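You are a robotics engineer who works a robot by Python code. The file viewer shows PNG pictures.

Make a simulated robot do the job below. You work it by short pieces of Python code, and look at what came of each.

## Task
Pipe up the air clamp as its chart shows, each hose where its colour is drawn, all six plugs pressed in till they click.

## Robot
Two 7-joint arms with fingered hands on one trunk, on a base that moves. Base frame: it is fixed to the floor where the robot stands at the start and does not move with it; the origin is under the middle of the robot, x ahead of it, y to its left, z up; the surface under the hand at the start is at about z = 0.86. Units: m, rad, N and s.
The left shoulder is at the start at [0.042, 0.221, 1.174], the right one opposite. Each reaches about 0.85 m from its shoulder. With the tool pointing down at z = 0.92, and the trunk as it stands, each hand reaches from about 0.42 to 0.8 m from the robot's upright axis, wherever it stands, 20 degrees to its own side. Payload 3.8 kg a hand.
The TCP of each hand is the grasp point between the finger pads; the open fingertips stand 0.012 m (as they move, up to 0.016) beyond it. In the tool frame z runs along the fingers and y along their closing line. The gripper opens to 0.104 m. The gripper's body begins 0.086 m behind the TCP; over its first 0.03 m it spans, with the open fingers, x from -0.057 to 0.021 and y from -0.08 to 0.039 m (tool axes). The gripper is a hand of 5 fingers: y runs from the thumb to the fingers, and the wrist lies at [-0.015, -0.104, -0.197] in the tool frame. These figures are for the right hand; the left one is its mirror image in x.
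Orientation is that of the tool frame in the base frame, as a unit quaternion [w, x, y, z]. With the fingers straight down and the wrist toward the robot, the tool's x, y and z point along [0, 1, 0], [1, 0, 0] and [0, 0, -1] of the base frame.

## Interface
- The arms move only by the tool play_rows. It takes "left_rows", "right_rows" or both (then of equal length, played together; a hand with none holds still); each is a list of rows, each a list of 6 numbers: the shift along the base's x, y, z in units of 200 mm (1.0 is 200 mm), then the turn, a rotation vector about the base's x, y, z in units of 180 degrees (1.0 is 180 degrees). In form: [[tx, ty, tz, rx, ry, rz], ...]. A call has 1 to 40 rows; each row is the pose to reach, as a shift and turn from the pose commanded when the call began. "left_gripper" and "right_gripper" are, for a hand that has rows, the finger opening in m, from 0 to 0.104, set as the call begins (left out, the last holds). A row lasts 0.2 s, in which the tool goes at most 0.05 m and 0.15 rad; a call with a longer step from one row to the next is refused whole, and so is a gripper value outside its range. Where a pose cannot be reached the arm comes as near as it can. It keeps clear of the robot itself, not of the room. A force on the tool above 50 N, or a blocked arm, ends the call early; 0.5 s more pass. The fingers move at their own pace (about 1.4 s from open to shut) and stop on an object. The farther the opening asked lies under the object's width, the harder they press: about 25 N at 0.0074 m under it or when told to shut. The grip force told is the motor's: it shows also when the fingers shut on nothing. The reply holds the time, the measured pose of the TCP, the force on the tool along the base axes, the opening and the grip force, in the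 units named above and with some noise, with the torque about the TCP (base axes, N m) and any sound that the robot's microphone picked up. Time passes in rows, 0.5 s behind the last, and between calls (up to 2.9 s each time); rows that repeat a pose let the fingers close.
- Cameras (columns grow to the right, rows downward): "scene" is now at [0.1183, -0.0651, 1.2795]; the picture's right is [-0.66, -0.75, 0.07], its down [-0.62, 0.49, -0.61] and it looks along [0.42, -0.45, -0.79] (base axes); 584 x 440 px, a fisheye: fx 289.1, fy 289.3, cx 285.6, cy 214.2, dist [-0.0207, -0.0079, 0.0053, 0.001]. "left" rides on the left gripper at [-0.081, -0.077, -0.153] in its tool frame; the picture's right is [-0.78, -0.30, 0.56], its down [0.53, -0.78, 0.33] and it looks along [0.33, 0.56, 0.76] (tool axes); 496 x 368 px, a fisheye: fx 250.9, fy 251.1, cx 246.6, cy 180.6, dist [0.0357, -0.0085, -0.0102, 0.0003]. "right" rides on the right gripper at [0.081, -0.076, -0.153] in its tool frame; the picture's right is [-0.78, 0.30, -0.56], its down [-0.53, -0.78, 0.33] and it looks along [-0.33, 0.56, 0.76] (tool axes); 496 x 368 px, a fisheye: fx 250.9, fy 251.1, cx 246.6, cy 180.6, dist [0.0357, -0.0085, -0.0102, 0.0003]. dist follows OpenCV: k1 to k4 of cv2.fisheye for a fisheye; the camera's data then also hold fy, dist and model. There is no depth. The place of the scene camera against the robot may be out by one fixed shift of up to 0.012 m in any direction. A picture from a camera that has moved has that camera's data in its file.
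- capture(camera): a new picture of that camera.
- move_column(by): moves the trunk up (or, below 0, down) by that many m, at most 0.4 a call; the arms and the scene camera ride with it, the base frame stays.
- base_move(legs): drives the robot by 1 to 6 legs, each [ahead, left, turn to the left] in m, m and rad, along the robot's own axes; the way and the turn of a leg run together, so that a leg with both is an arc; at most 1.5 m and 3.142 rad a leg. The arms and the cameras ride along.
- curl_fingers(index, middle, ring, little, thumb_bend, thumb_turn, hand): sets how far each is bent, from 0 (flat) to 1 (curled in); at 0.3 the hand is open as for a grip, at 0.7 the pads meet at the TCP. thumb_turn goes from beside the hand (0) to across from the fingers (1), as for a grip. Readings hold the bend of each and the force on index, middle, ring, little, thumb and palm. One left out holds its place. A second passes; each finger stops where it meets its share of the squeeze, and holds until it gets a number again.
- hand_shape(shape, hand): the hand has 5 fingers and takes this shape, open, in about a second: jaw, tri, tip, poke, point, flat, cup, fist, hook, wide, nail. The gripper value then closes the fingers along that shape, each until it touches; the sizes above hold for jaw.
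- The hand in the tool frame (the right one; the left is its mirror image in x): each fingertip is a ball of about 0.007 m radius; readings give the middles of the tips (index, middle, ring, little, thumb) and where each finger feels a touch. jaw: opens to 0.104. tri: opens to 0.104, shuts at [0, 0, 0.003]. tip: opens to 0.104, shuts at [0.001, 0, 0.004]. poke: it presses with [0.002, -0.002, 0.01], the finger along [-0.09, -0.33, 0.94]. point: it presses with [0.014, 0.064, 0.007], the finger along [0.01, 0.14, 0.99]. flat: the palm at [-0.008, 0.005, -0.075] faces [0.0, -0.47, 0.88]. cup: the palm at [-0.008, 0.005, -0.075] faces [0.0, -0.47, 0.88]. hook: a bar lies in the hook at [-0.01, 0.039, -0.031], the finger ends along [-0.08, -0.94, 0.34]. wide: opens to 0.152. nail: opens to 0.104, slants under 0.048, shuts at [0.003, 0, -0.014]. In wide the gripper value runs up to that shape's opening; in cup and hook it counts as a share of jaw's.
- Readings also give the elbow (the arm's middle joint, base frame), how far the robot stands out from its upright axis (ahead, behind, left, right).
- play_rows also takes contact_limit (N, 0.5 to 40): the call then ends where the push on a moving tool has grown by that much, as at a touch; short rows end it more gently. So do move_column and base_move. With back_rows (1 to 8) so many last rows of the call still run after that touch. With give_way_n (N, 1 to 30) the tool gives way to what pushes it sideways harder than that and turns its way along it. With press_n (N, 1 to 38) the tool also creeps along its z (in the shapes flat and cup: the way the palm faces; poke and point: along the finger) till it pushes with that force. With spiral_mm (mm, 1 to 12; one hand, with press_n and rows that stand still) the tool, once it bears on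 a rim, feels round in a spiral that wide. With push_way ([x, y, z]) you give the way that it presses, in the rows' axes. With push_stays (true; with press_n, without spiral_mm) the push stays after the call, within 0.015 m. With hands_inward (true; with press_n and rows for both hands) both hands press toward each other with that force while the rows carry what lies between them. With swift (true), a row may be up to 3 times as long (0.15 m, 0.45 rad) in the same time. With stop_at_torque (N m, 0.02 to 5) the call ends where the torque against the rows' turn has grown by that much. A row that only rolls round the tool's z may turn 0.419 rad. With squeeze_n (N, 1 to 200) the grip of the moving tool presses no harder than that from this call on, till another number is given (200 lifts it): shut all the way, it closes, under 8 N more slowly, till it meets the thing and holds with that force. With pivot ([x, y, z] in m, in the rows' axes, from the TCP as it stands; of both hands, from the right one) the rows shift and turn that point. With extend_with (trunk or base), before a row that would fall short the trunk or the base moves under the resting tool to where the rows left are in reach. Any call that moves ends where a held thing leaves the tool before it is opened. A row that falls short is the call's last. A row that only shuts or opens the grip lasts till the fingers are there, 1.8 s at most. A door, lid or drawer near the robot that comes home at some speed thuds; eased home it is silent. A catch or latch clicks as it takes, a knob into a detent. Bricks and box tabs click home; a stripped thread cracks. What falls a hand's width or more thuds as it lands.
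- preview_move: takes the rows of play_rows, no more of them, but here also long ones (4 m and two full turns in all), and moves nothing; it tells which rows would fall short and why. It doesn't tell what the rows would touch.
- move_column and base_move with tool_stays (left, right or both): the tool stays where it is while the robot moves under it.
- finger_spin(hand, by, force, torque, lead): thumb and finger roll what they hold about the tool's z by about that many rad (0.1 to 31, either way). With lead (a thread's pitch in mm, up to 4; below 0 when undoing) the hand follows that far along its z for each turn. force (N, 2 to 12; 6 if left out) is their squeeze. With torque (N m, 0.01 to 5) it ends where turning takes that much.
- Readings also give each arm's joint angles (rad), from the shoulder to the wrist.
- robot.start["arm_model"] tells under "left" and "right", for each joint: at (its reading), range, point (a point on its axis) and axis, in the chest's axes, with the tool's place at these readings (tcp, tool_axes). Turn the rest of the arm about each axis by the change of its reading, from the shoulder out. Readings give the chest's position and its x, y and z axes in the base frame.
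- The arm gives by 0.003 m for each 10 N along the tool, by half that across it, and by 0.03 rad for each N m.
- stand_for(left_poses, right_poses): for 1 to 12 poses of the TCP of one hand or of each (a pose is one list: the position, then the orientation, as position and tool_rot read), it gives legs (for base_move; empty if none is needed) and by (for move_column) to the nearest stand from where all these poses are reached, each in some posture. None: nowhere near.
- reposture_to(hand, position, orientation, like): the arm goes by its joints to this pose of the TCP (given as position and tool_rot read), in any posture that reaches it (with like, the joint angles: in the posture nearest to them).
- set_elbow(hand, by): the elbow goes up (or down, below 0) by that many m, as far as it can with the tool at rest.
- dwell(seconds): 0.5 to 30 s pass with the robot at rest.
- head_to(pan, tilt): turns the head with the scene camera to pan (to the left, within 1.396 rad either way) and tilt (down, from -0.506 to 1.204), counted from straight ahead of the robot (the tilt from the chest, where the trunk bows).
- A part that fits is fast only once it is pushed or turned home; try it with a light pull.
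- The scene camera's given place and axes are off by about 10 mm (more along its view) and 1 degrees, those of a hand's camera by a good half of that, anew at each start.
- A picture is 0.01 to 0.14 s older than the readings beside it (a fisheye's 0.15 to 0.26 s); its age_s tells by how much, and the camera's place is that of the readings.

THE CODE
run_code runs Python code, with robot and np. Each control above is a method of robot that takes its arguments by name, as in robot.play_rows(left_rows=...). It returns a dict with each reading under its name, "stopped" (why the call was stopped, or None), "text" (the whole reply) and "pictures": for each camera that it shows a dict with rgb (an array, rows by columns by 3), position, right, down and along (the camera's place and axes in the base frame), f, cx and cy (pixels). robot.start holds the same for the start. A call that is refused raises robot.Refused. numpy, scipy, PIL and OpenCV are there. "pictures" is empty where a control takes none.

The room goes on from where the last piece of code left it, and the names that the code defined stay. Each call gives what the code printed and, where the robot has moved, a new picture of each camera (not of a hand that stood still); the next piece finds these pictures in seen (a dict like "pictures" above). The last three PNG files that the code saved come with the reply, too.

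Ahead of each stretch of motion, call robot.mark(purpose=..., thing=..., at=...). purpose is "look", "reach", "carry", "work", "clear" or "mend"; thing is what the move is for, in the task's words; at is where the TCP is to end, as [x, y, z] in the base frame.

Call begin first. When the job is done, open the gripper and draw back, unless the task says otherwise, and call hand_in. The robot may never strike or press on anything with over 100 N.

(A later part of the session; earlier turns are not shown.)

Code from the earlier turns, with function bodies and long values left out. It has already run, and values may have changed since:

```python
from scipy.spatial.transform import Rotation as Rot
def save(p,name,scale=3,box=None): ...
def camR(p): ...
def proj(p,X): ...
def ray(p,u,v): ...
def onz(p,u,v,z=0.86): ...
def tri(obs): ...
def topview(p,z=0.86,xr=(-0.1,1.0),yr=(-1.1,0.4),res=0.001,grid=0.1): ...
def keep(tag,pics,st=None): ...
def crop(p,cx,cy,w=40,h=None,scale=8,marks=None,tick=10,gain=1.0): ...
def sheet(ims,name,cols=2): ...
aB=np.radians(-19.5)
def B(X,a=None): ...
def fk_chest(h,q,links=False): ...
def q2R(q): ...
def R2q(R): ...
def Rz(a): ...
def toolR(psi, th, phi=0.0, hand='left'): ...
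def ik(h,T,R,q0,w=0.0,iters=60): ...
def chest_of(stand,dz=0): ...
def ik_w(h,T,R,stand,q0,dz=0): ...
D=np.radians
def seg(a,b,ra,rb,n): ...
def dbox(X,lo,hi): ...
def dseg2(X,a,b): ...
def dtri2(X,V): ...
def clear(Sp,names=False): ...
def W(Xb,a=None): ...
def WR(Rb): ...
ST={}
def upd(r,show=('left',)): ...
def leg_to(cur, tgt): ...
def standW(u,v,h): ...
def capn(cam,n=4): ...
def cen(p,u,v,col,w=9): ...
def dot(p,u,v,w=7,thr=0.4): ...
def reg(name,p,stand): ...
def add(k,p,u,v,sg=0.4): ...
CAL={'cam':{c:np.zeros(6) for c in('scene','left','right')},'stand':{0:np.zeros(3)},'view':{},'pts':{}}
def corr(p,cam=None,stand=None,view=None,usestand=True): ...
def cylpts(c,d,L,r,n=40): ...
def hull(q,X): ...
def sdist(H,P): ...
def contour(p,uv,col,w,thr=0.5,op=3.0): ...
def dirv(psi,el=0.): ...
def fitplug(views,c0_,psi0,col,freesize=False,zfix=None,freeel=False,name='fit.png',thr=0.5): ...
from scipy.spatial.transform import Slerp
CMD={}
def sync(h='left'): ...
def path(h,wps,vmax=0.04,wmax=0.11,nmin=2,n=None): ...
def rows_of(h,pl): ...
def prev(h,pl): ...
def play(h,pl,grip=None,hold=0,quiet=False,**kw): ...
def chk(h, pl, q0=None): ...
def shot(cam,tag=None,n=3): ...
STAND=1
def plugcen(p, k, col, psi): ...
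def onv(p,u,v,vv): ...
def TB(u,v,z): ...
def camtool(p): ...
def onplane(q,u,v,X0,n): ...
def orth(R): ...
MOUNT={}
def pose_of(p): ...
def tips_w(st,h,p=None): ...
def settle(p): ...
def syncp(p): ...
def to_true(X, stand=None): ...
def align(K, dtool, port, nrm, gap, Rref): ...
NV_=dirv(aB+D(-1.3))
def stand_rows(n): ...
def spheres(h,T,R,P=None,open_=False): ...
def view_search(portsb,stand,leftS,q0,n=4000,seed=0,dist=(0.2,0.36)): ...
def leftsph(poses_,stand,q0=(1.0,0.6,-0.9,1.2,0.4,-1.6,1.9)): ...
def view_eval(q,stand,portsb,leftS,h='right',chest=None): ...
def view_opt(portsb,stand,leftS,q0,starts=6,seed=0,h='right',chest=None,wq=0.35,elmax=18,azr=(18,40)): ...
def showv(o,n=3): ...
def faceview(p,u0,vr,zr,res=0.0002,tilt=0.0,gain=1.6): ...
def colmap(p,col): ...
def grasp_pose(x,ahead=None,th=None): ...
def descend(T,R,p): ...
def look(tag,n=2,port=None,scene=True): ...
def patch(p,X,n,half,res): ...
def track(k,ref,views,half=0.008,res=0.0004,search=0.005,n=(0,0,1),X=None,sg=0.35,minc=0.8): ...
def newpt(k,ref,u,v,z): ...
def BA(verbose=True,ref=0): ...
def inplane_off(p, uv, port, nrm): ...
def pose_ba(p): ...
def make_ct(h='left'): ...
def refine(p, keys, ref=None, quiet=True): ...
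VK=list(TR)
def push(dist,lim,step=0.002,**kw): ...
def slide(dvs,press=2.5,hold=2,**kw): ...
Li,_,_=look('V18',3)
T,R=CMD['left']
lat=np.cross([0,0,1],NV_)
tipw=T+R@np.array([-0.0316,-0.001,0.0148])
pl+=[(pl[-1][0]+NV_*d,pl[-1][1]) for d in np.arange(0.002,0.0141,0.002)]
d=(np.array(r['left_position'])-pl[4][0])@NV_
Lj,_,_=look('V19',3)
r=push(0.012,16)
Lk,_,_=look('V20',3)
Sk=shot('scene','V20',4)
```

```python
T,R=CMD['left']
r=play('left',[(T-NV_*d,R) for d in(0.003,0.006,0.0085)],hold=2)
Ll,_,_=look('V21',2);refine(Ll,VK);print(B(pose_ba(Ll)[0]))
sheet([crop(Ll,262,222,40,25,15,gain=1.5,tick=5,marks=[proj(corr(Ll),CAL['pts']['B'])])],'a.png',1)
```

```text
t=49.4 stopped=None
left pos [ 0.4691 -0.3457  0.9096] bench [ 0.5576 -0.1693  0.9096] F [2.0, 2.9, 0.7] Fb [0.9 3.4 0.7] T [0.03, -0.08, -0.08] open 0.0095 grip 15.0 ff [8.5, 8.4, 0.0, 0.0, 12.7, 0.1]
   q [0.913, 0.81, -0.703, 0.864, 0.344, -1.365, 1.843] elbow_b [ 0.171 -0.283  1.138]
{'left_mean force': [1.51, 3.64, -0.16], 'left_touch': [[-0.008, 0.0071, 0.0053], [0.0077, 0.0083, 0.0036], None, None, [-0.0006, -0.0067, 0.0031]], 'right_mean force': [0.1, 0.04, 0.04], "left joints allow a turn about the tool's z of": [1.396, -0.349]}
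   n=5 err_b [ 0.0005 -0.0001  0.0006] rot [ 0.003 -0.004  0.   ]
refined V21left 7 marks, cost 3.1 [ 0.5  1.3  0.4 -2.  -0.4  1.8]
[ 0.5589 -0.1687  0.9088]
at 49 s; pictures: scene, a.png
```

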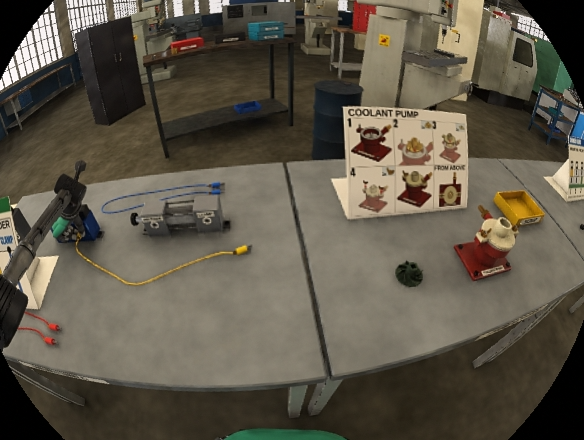

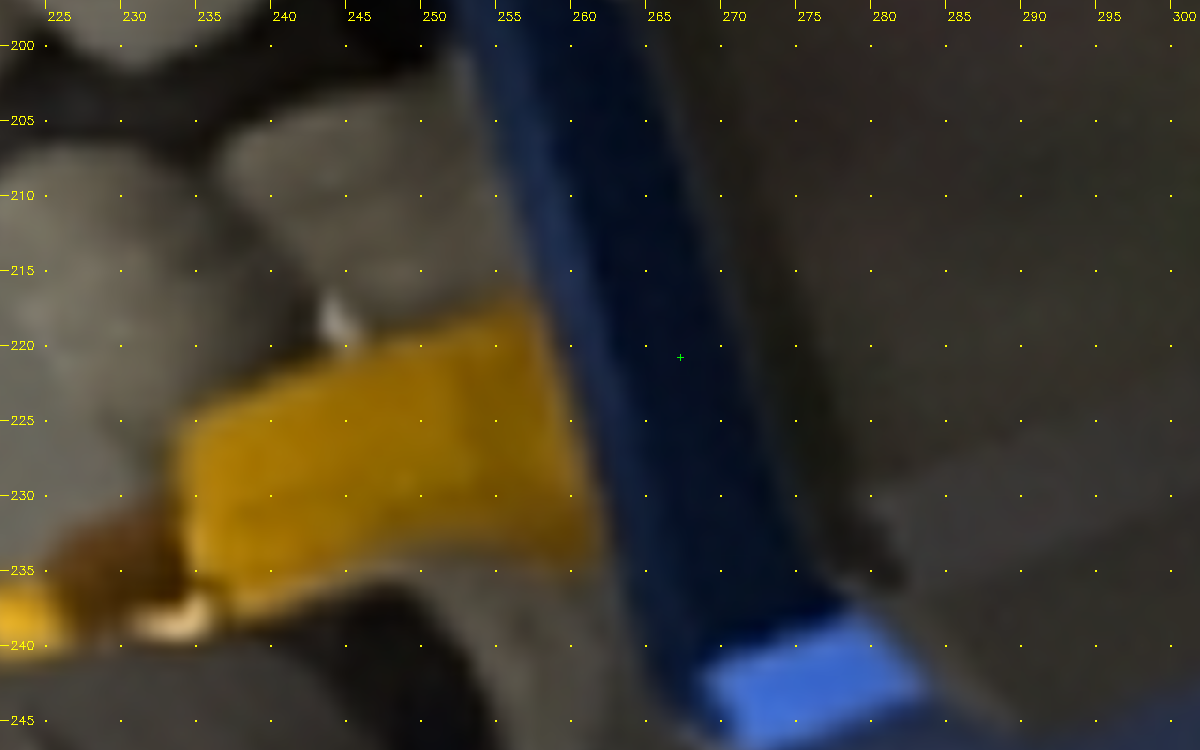

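```python
T,R=CMD['left']
r=play('left',[(T-NV_*d+lat*0.001,R) for d in(0.0015,0.003)],hold=2);print('mean bench',B(r['left_mean force']))
Ll,_,_=look('V22',2);refine(Ll,VK);print(B(pose_ba(Ll)[0]))
sheet([crop(Ll,262,222,40,25,15,gain=1.5,tick=5,marks=[proj(corr(Ll),CAL['pts']['B'])])],'a.png',1)
Sl=shot('scene','V22',6)
xy2=fitplug([Sl],onz(corr(Sl),242,250.5,0.8687),aB-D(60),'y',zfix=0.8687,name='b.png')
```

```text
t=50.3 stopped=None
left pos [ 0.469  -0.3454  0.9119] bench [ 0.5574 -0.169   0.9119] F [5.2, 0.4, 0.2] Fb [4.8 2.1 0.2] T [0.03, -0.07, -0.04] open 0.0095 grip 14.9 ff [7.4, 7.1, 0.0, 0.1, 12.9, 0.0]
   q [0.906, 0.817, -0.7, 0.876, 0.349, -1.363, 1.843] elbow_b [ 0.168 -0.283  1.137]
{'left_mean force': [4.58, 0.45, -0.21], 'left_touch': [[-0.0078, 0.0066, 0.0048], [0.0071, 0.0073, 0.0029], None, None, [-0.0011, -0.0073, 0.0032]], 'right_mean force': [0.11, 0.41, 0.23], "left joints allow a turn about the tool's z of": [1.396, -0.349]}
   n=4 err_b [ 0.0033 -0.0009  0.0029] rot [ 0.004 -0.008 -0.002]
mean bench [ 4.1671  1.953  -0.21  ]
refined V22left 7 marks, cost 1.5 [ 1.2 -0.   0.3  0.2 -0.7  0.2]
[ 0.5579 -0.1689  0.9088]
plug [ 0.2451 -0.7661  0.8687] bench [ 0.4868 -0.6404  0.8687] psi_b -65.0 el -0.0 L 0.0250 r 0.0079 cost 4.1
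at 50 s; pictures: scene, a.png, b.png
```

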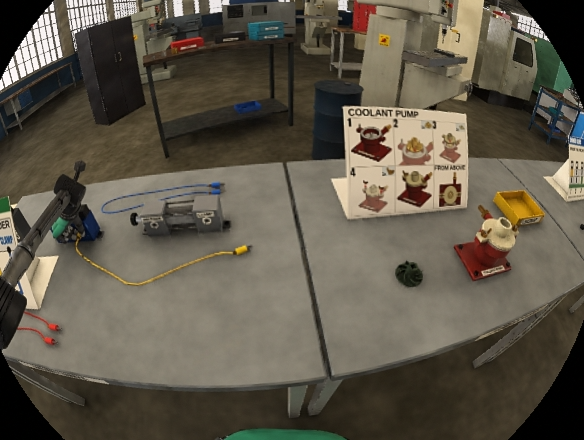

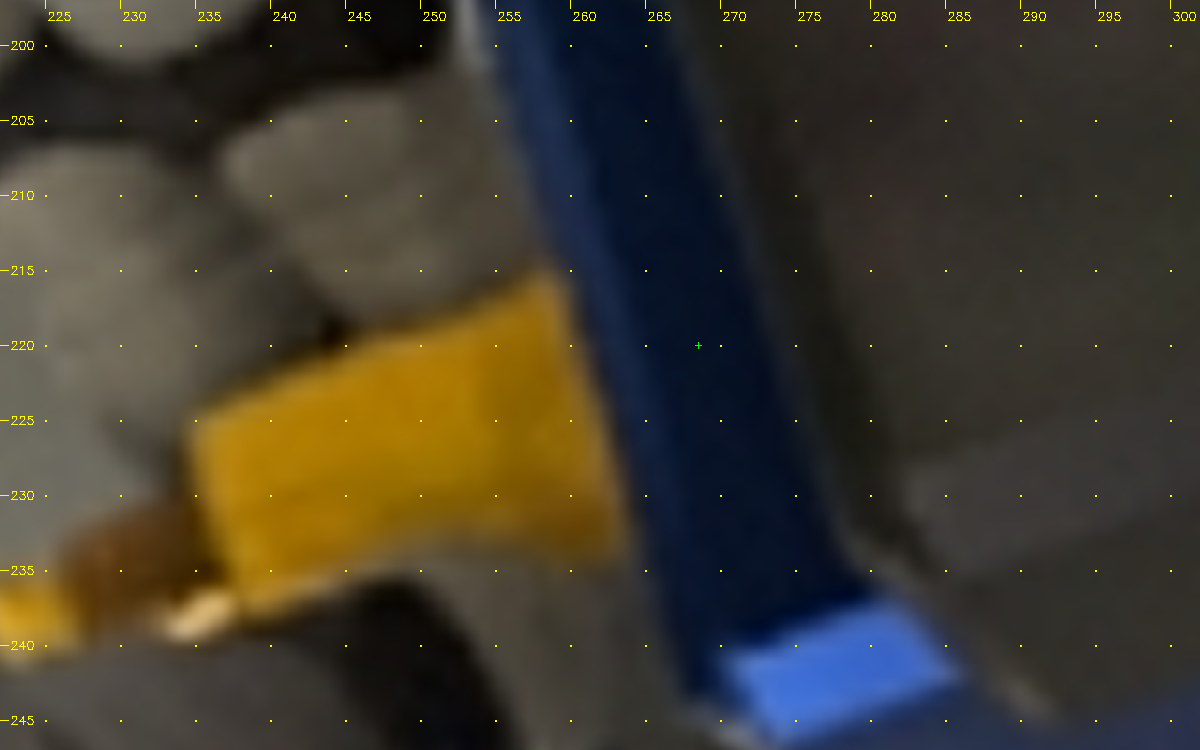

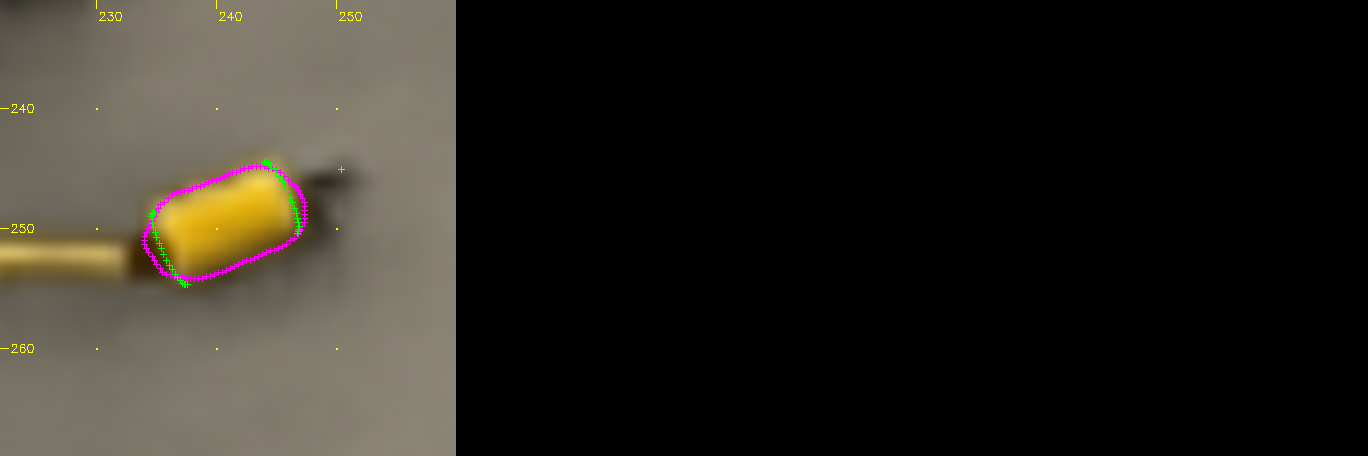

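```python
T,R=CMD['left']
TH=D(3.5);AHEAD=0.0045
Tg,Rg=grasp_pose(xy2)
robot.mark(purpose='clear',thing='yellow hose plug in valve port B',at=list(T+W([-0.02,0,0.05])))
r=play('left',[(T+NV_*0.002,R),(T+NV_*0.002,R),(T+W([-0.002,0,0.01]),R),(T+W([-0.012,0,0.03]),R),(T+W([-0.025,-0.005,0.048]),R)],grip=0.029)
robot.mark(purpose='reach',thing='second yellow hose plug',at=list(Tg))
pl=path('left',[(TB(0.485,-0.36,0.965),toolR(aB+D(-22),D(9))),(TB(0.478,-0.57,0.945),toolR(aB+D(-56),D(5))),(Tg+[0,0,0.03],Rg)])
chk('left',pl);prev('left',pl)
```

```text
t=51.8 stopped=None
left pos [ 0.4424 -0.3408  0.9585] bench [ 0.5308 -0.1736  0.9585] F [0.3, 0.1, -0.4] Fb [ 0.2  0.2 -0.4] T [-0.02, -0.01, -0.01] open 0.0280 grip 0.0 ff [0.1, 0.1, 0.1, 0.0, 0.0, 0.1]
   q [0.819, 0.96, -0.635, 1.173, 0.414, -1.538, 1.869] elbow_b [ 0.146 -0.249  1.149]
{"left joints allow a turn about the tool's z of": [1.396, -0.698]}
   n=5 err_b [ 0.0017 -0.0005  0.0015] rot [ 0.004 -0.002  0.003]
ik err 0.0000 q end [ 0.91  0.44 -1.07  1.48  0.3  -1.52  1.48] {'valve': (0.042, 13, 0), 'cyl': (0.055, 10, 12), 'valvetop': (0.043, 13, 0), 'table': (0.033, 13, 13)}
preview: every row is in reach
left fingertips at the last pose, as now bent (base frame): [[0.268, -0.769, 0.901], [0.267, -0.752, 0.9], [0.236, -0.734, 0.961], [0.234, -0.723, 0.964], [0.223, -0.764, 0.902]]
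at 52 s; pictures: scene, left
```

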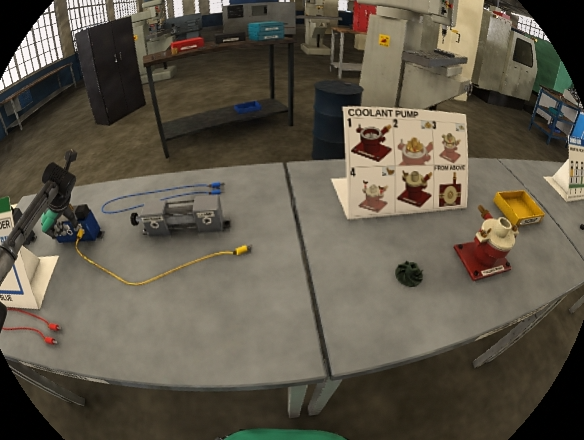

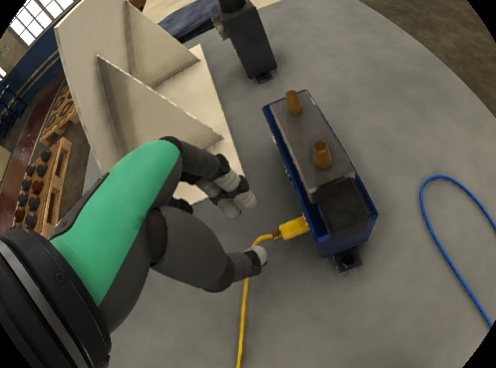

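```python
Lm,_,_=look('V23',3)
sheet([crop(Lm,245,45,45,45,10,gain=1.8),crop(Lm,295,225,30,25,14,gain=1.4,marks=[proj(corr(Lm),CAL['pts']['B'])])],'c.png',2)
r=play('left',pl,hold=1)
Ln,_,_=look('V24',3);Sn=shot('scene','V24',2)
xy2=fitplug([Ln],xy2[:3],xy2[3],'y',zfix=0.8687,name='b.png')
sheet([crop(Ln,200,90,110,80,6,gain=1.4,tick=20,marks=[proj(corr(Ln),CAL['pts'][k]) for k in('REL','CL')])],'a.png',1)
```

```text
t=55.2 stopped=None
left pos [ 0.2447 -0.7628  0.9077] bench [ 0.4853 -0.6374  0.9077] F [0.0, -1.0, -0.4] Fb [ 0.3 -0.9 -0.4] T [0.0, -0.03, 0.02] open 0.0279 grip 0.1 ff [0.0, 0.1, 0.0, 0.0, 0.0, 0.0]
   q [0.918, 0.447, -1.07, 1.494, 0.305, -1.529, 1.485] elbow_b [ 0.191 -0.385  1.094]
{"left joints allow a turn about the tool's z of": [2.618, -1.396]}
   n=15 err_b [-0.0003 -0.0022  0.0042] rot [-0.001 -0.    -0.003]
plug [ 0.2475 -0.766   0.8686] bench [ 0.489  -0.6394  0.8686] psi_b -70.4 el -0.0 L 0.0250 r 0.0078 cost 2.4
at 55 s; pictures: scene, left, c.png, b.png, a.png
```

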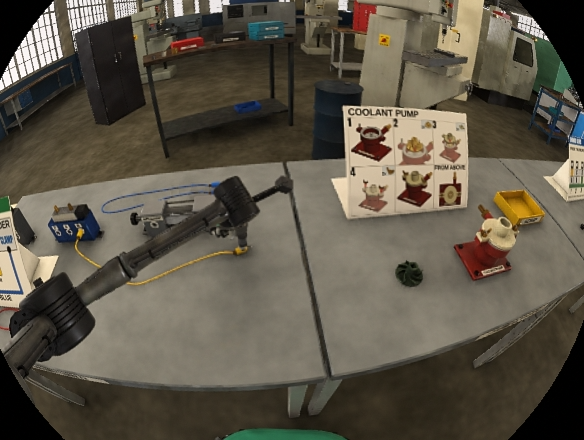

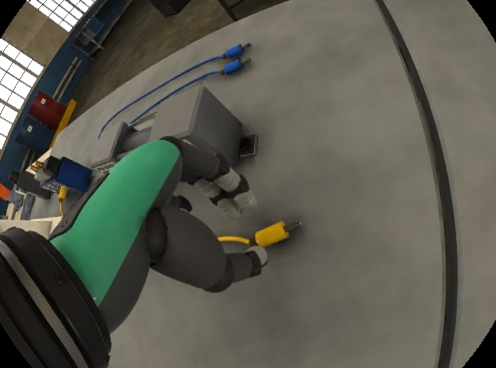

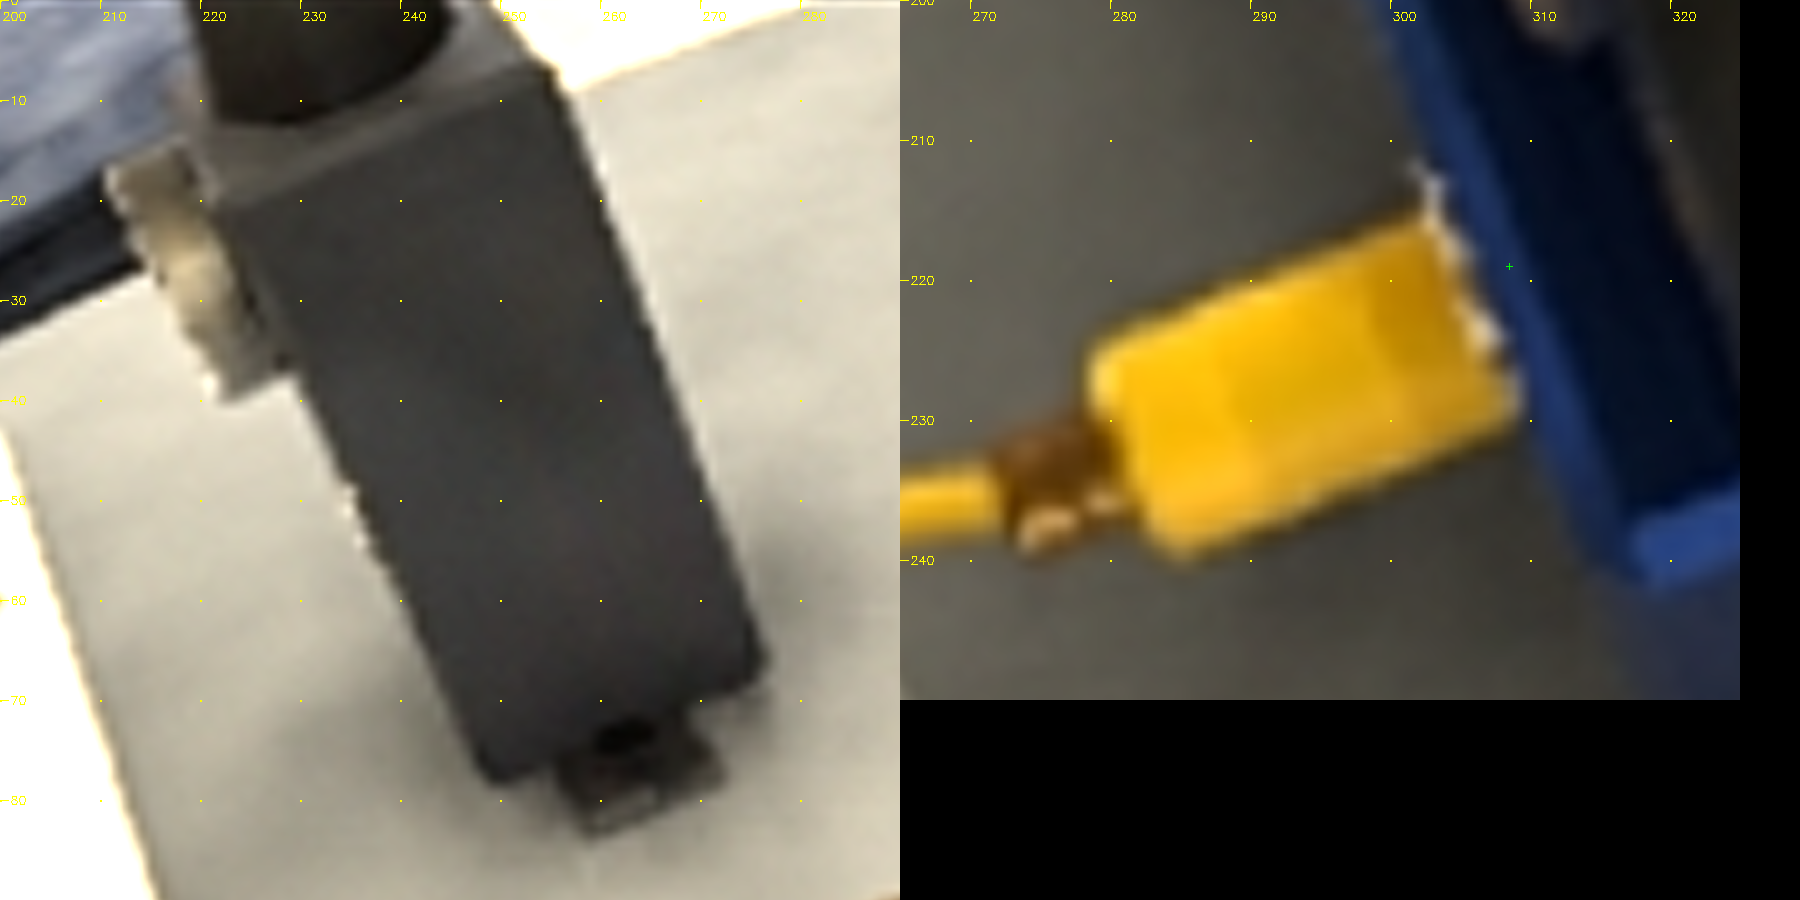

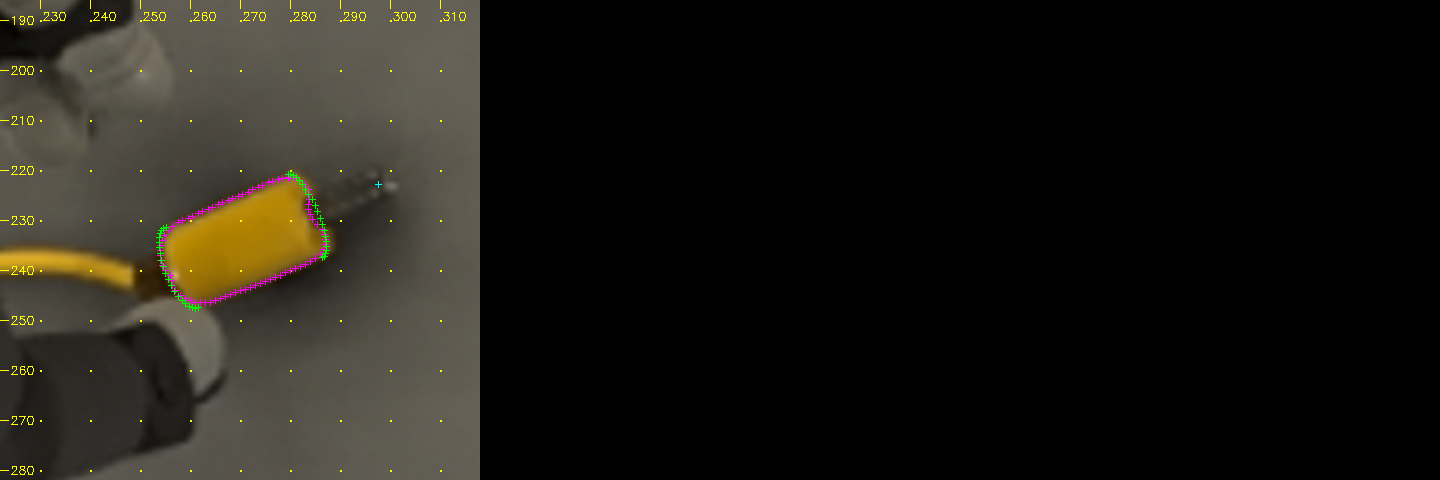

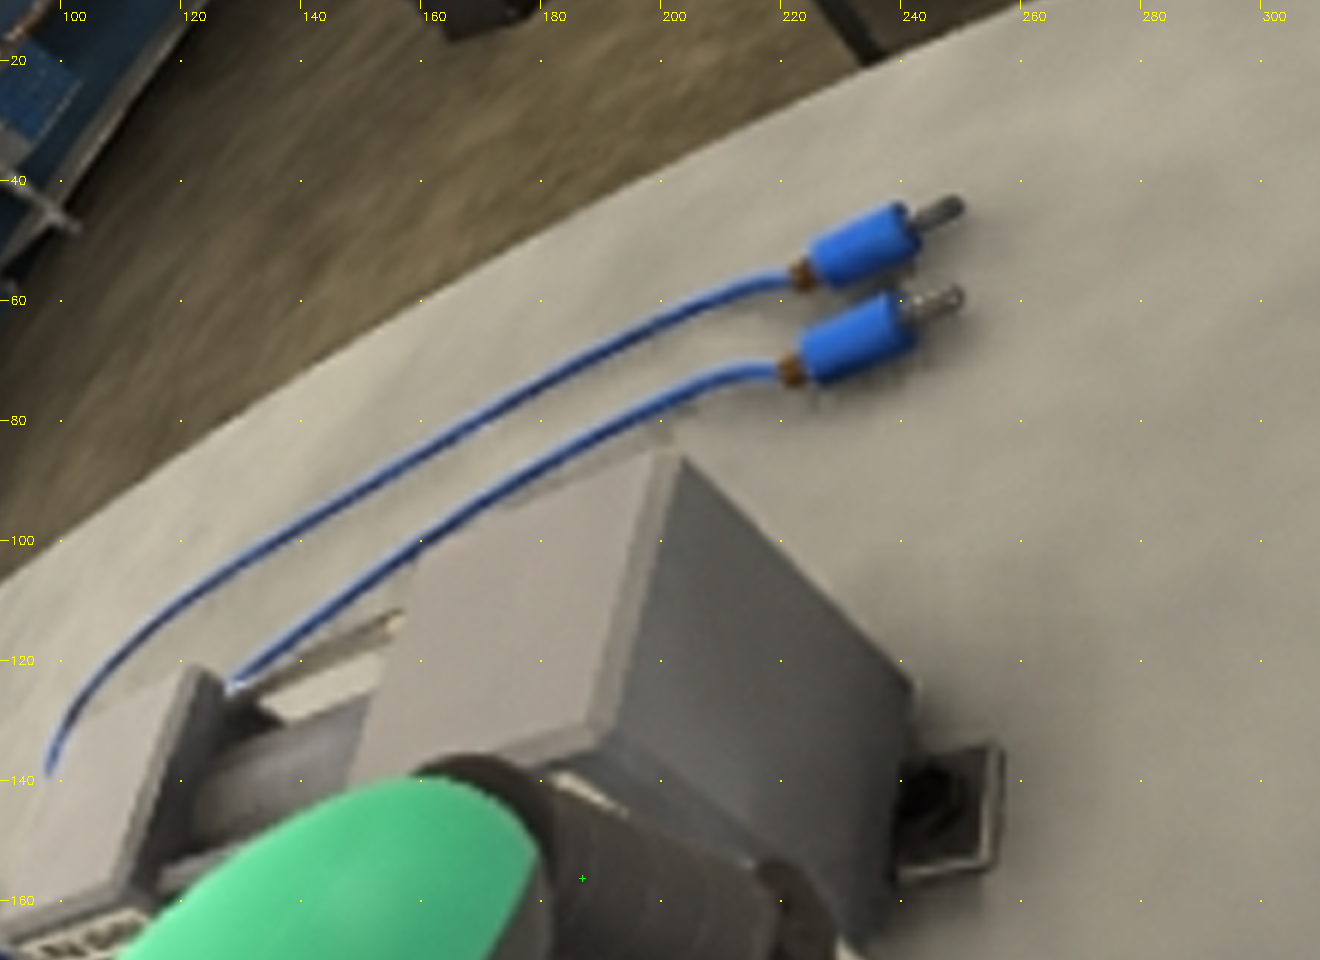

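```python
ZPL=0.8687;PHI=D(2)
def est(p):
    T,R=pose_of(p);return (T+np.array(ST['left_position']))/2,orth(R+q2R(ST['left_tool_rot']))
def atpose(p,T,R):
    # the picture with its camera placed by a given tool pose
    q=dict(p);mp,mR=MOUNT[p['cam']];Rc=R@mR;q.update(position=T+R@mp,right=Rc[:,0],down=Rc[:,1],along=Rc[:,2],name='tmp');return q
def grasp_pose(x,ahead=None,th=None):
    ahead=AHEAD if ahead is None else ahead;th=TH if th is None else th
    sd=CAL['stand'].get(STAND,np.zeros(3));psi=x[3]-sd[2];R=toolR(psi,th,PHI);T=to_true(x[:3])-ahead*dirv(psi)+0.0005*R[:,1];T[2]=0.873
    return T,R
def descend(p,x,col):
    Te,Re=est(p);x=fitplug([atpose(p,Te,Re)],x[:3],x[3],col,zfix=ZPL,name='b.png');T,R=grasp_pose(x);CMD['left']=(Te,Re)
    n=max(3,int(np.ceil((Te[2]-T[2]+0.003)/0.005)));sl=Slerp([0,1],Rot.from_matrix([Re,R]))
    pl=[(np.r_[(Te+(T-Te)*min(1,2.0*(i+1)/n))[:2],Te[2]+(T[2]-0.003-Te[2])*(i+1)/n],sl(min(1,2.0*(i+1)/n)).as_matrix()) for i in range(n)]
    r=play('left',pl,contact_limit=3);return x,T,R
def close_on(x,Tg,Rg,col,tag,sq=14):
    p,_,_=look(tag,2);Te,Re=est(p);Te[2]=0.8728;x=fitplug([atpose(p,Te,Rg)],x[:3],x[3],col,zfix=ZPL,name='b.png')
    T,_=grasp_pose(x);d=T-Te;d[2]=-0.001;print('plug in tool',Rg.T@(to_true(x[:3])-Te),'shift',B(d));CMD['left']=(Te,Rg)
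    r=play('left',[(Te+d,Rg)],grip=0.0,hold=3,squeeze_n=sq);print(r['left_fingertips'])
    p,_,_=look(tag+'c',3);sheet([crop(p,262,222,40,25,15,gain=1.5,tick=5)],'a.png',1);return p
x,Tg,Rg=descend(Ln,xy2,'y')
if ST['stopped'] and abs(ST['left_position'][2]-0.873)<0.003: Lo=close_on(x,Tg,Rg,'y','V25')
```

```text
plug [ 0.2472 -0.7666  0.8686] bench [ 0.4889 -0.6401  0.8686] psi_b -70.3 el -0.0 L 0.0250 r 0.0078 cost 2.3
t=57.5 stopped=stopped in row 8 (left hand): the force on the tool changed by as much as was asked; the commanded pose now lies on the row's line, as far along as the tool got
left pos [ 0.2487 -0.7607  0.8717] bench [ 0.4884 -0.634   0.8717] F [-0.4, -0.2, 1.0] Fb [-0.3 -0.3  1. ] T [-0.02, 0.05, 0.01] open 0.0283 grip 0.1 ff [0.0, 0.0, 0.1, 0.0, 1.0, 0.1]
   q [0.871, 0.464, -1.101, 1.464, 0.257, -1.395, 1.45] elbow_b [ 0.183 -0.379  1.086]
{'left_touch': [None, None, None, None, [-0.0039, -0.0266, 0.0125]], "left joints allow a turn about the tool's z of": [2.443, -1.396], 'stopped in row 8 (left hand)': "the force on the tool changed by as much as was asked; the commanded pose now lies on the row's line, as far along as the tool got"}
   n=8 err_b [0.0007 0.001  0.0017] rot [-0.004  0.004 -0.   ]
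plug [ 0.249  -0.767   0.8685] bench [ 0.4908 -0.6399  0.8685] psi_b -69.9 el -0.0 L 0.0250 r 0.0077 cost 3.5
plug in tool [-0.0051 -0.0009  0.0046] shift [-0.     -0.0009 -0.001 ]
t=58.7 stopped=None
left pos [ 0.247  -0.7612  0.8719] bench [ 0.4869 -0.6351  0.8719] F [-1.1, 0.1, 2.6] Fb [-1.1 -0.3  2.6] T [0.02, 0.02, -0.02] open 0.0085 grip 14.7 ff [4.4, 3.6, 0.0, 0.1, 9.8, 0.0]
   q [0.869, 0.463, -1.103, 1.466, 0.253, -1.398, 1.454] elbow_b [ 0.182 -0.378  1.085]
{'left_mean force': [-0.19, 0.21, 3.04], 'left_touch': [[-0.0092, 0.0047, 0.005], [0.0068, 0.0057, 0.0051], None, None, [-0.0013, -0.0116, 0.0055]], 'right_mean force': [0.11, 0.22, 0.03], "left joints allow a turn about the tool's z of": [2.443, -1.396]}
   n=4 err_b [-0.0026 -0.0003  0.0001] rot [-0.003  0.001 -0.   ]
[[-0.0093, 0.0098, 0.0047], [0.0082, 0.0111, 0.0042], [0.0253, -0.0066, -0.0574], [0.0363, -0.0076, -0.0641], [-0.0006, -0.0149, 0.0038]]
at 59 s; pictures: scene, left, b.png, a.png
```

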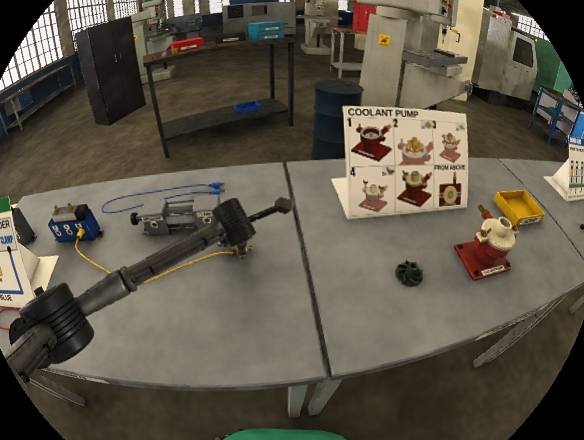

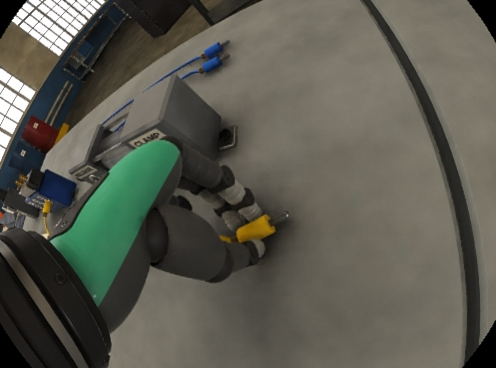

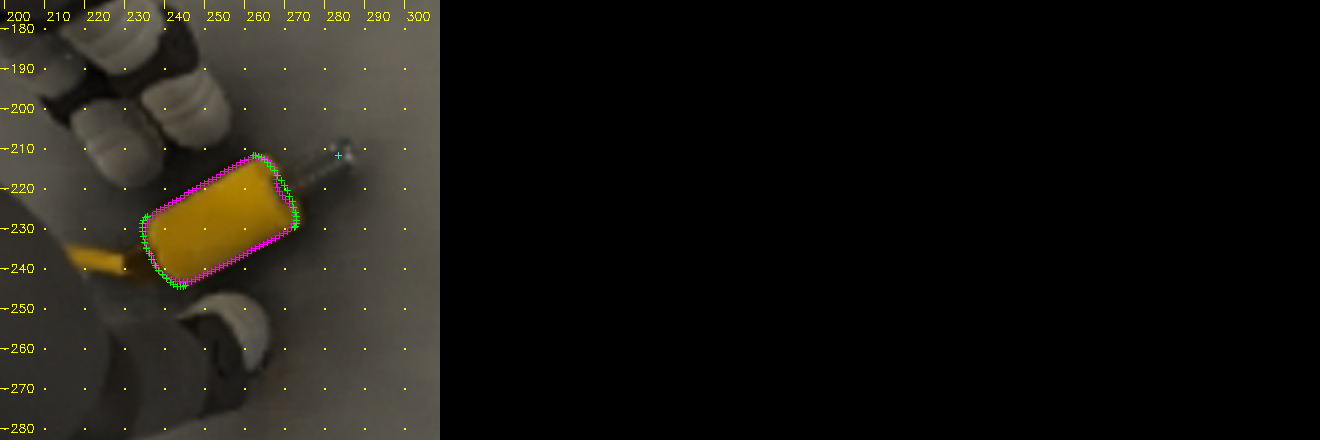

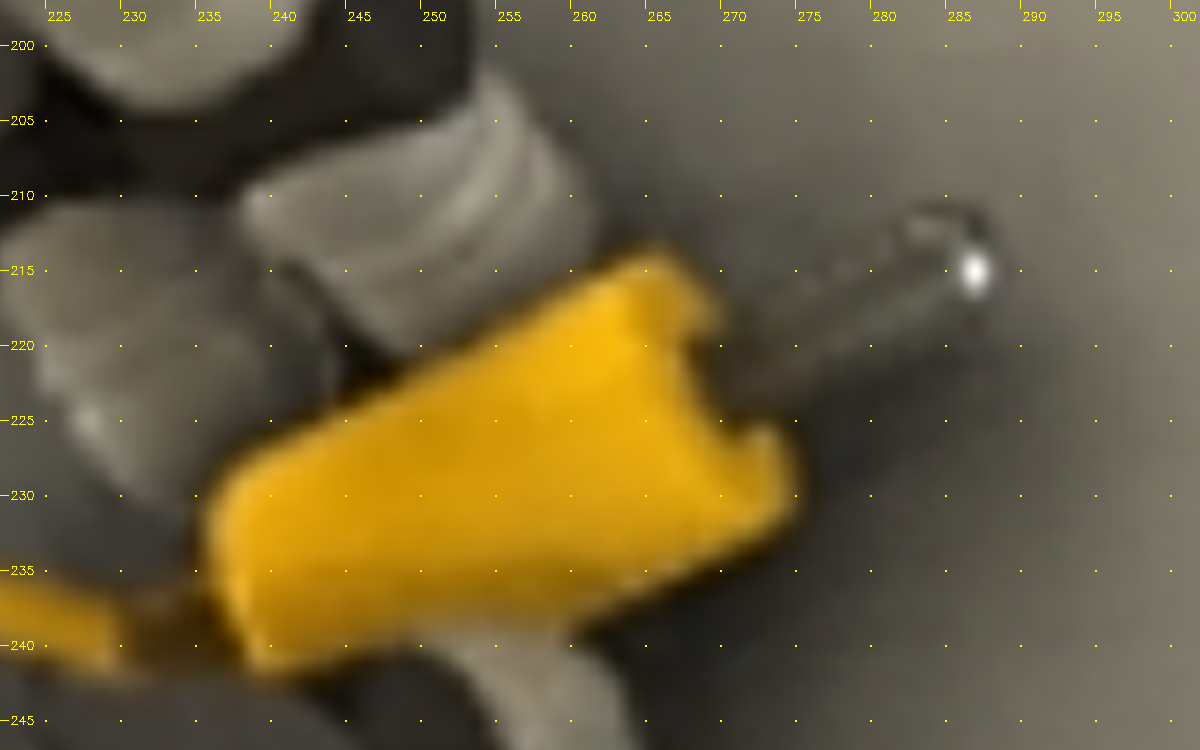

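```python
NV_=dirv(aB+D(-1.6));lat=np.cross([0,0,1],NV_);PSI=aB+D(-1.6)
T0,R0=CMD['left'];ZG=T0[2]
Rin=toolR(PSI,TH,PHI)
pl=[(T0+[0,0,0.003],R0)]+path('left',[(T0+[0,0,0.022],R0),(TB(0.47,-0.56,0.925),toolR(aB+D(-38),TH,PHI)),(TB(0.452,-0.435,0.912),Rin)],vmax=0.03,wmax=0.1)[1:]
tail=[(TB(0.5,-0.414,0.908),Rin),(TB(0.553,-0.414,0.908),Rin)]
chk('left',pl+tail);r=prev('left',pl+tail)
```

```text
ik err 0.0001 q end [ 1.15  0.44 -1.09  0.82  0.45 -1.73  2.04] {'cyl': (-0.003, 12, 16), 'table': (0.004, 7, 0)}
preview: every row is in reach
left fingertips at the last pose, as now bent (base frame): [[0.394, -0.569, 0.905], [0.378, -0.561, 0.904], [0.352, -0.573, 0.963], [0.341, -0.57, 0.968], [0.377, -0.589, 0.904]]
at 59 s; pictures: scene
```

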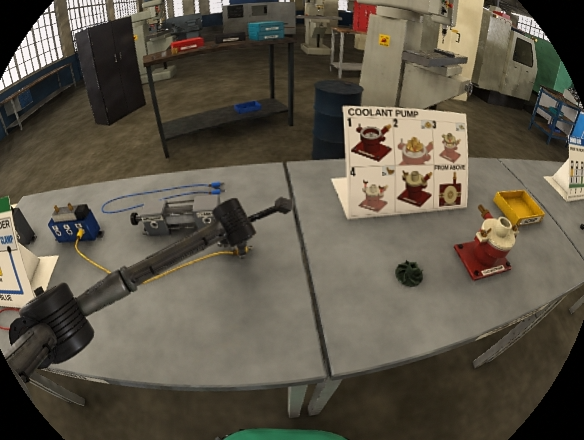

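```python
robot.mark(purpose='carry',thing='yellow hose plug to cylinder port RELEASE',at=list(TB(0.551,-0.414,0.907)))
r=play('left',pl,hold=1);print(r['left_fingertips'])
Lp,_,_=look('V26',4);Sp_=shot('scene','V26',4)
sheet([crop(Lp,262,222,40,25,15,gain=1.5,tick=5)],'a.png',1)
uv=[proj(corr(Lp),CAL['pts'][k]) for k in('REL','CL')];print(uv)
sheet([crop(Lp,370,200,110,130,5,gain=1.6,tick=20,marks=uv)],'b.png',1)
```

```text
t=62.3 stopped=None
left pos [ 0.2787 -0.562   0.9111] bench [ 0.4503 -0.4367  0.9111] F [0.1, 0.6, -0.7] Fb [-0.1  0.6 -0.7] T [-0.01, 0.01, 0.0] open 0.0085 grip 9.7 ff [5.5, 5.0, 0.0, 0.1, 9.9, 0.1]
   q [0.92, 0.677, -1.026, 1.48, 0.497, -2.016, 2.272] elbow_b [ 0.179 -0.321  1.115]
{'left_touch': [[-0.008, 0.0045, 0.0052], [0.0068, 0.006, 0.0034], None, None, [0.0009, -0.0084, 0.0044]], "left joints allow a turn about the tool's z of": [5.061, -0.698]}
   n=16 err_b [-0.0017 -0.0017 -0.0009] rot [-0.001  0.     0.003]
[[-0.0082, 0.0105, 0.0041], [0.0082, 0.0111, 0.0042], [0.025, -0.0036, -0.0663], [0.0364, -0.0052, -0.0698], [0.0005, -0.0133, 0.0025]]
[array([367.065 , 126.2955]), array([476.4117, 302.3395])]
at 62 s; pictures: scene, left, a.png, b.png
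```

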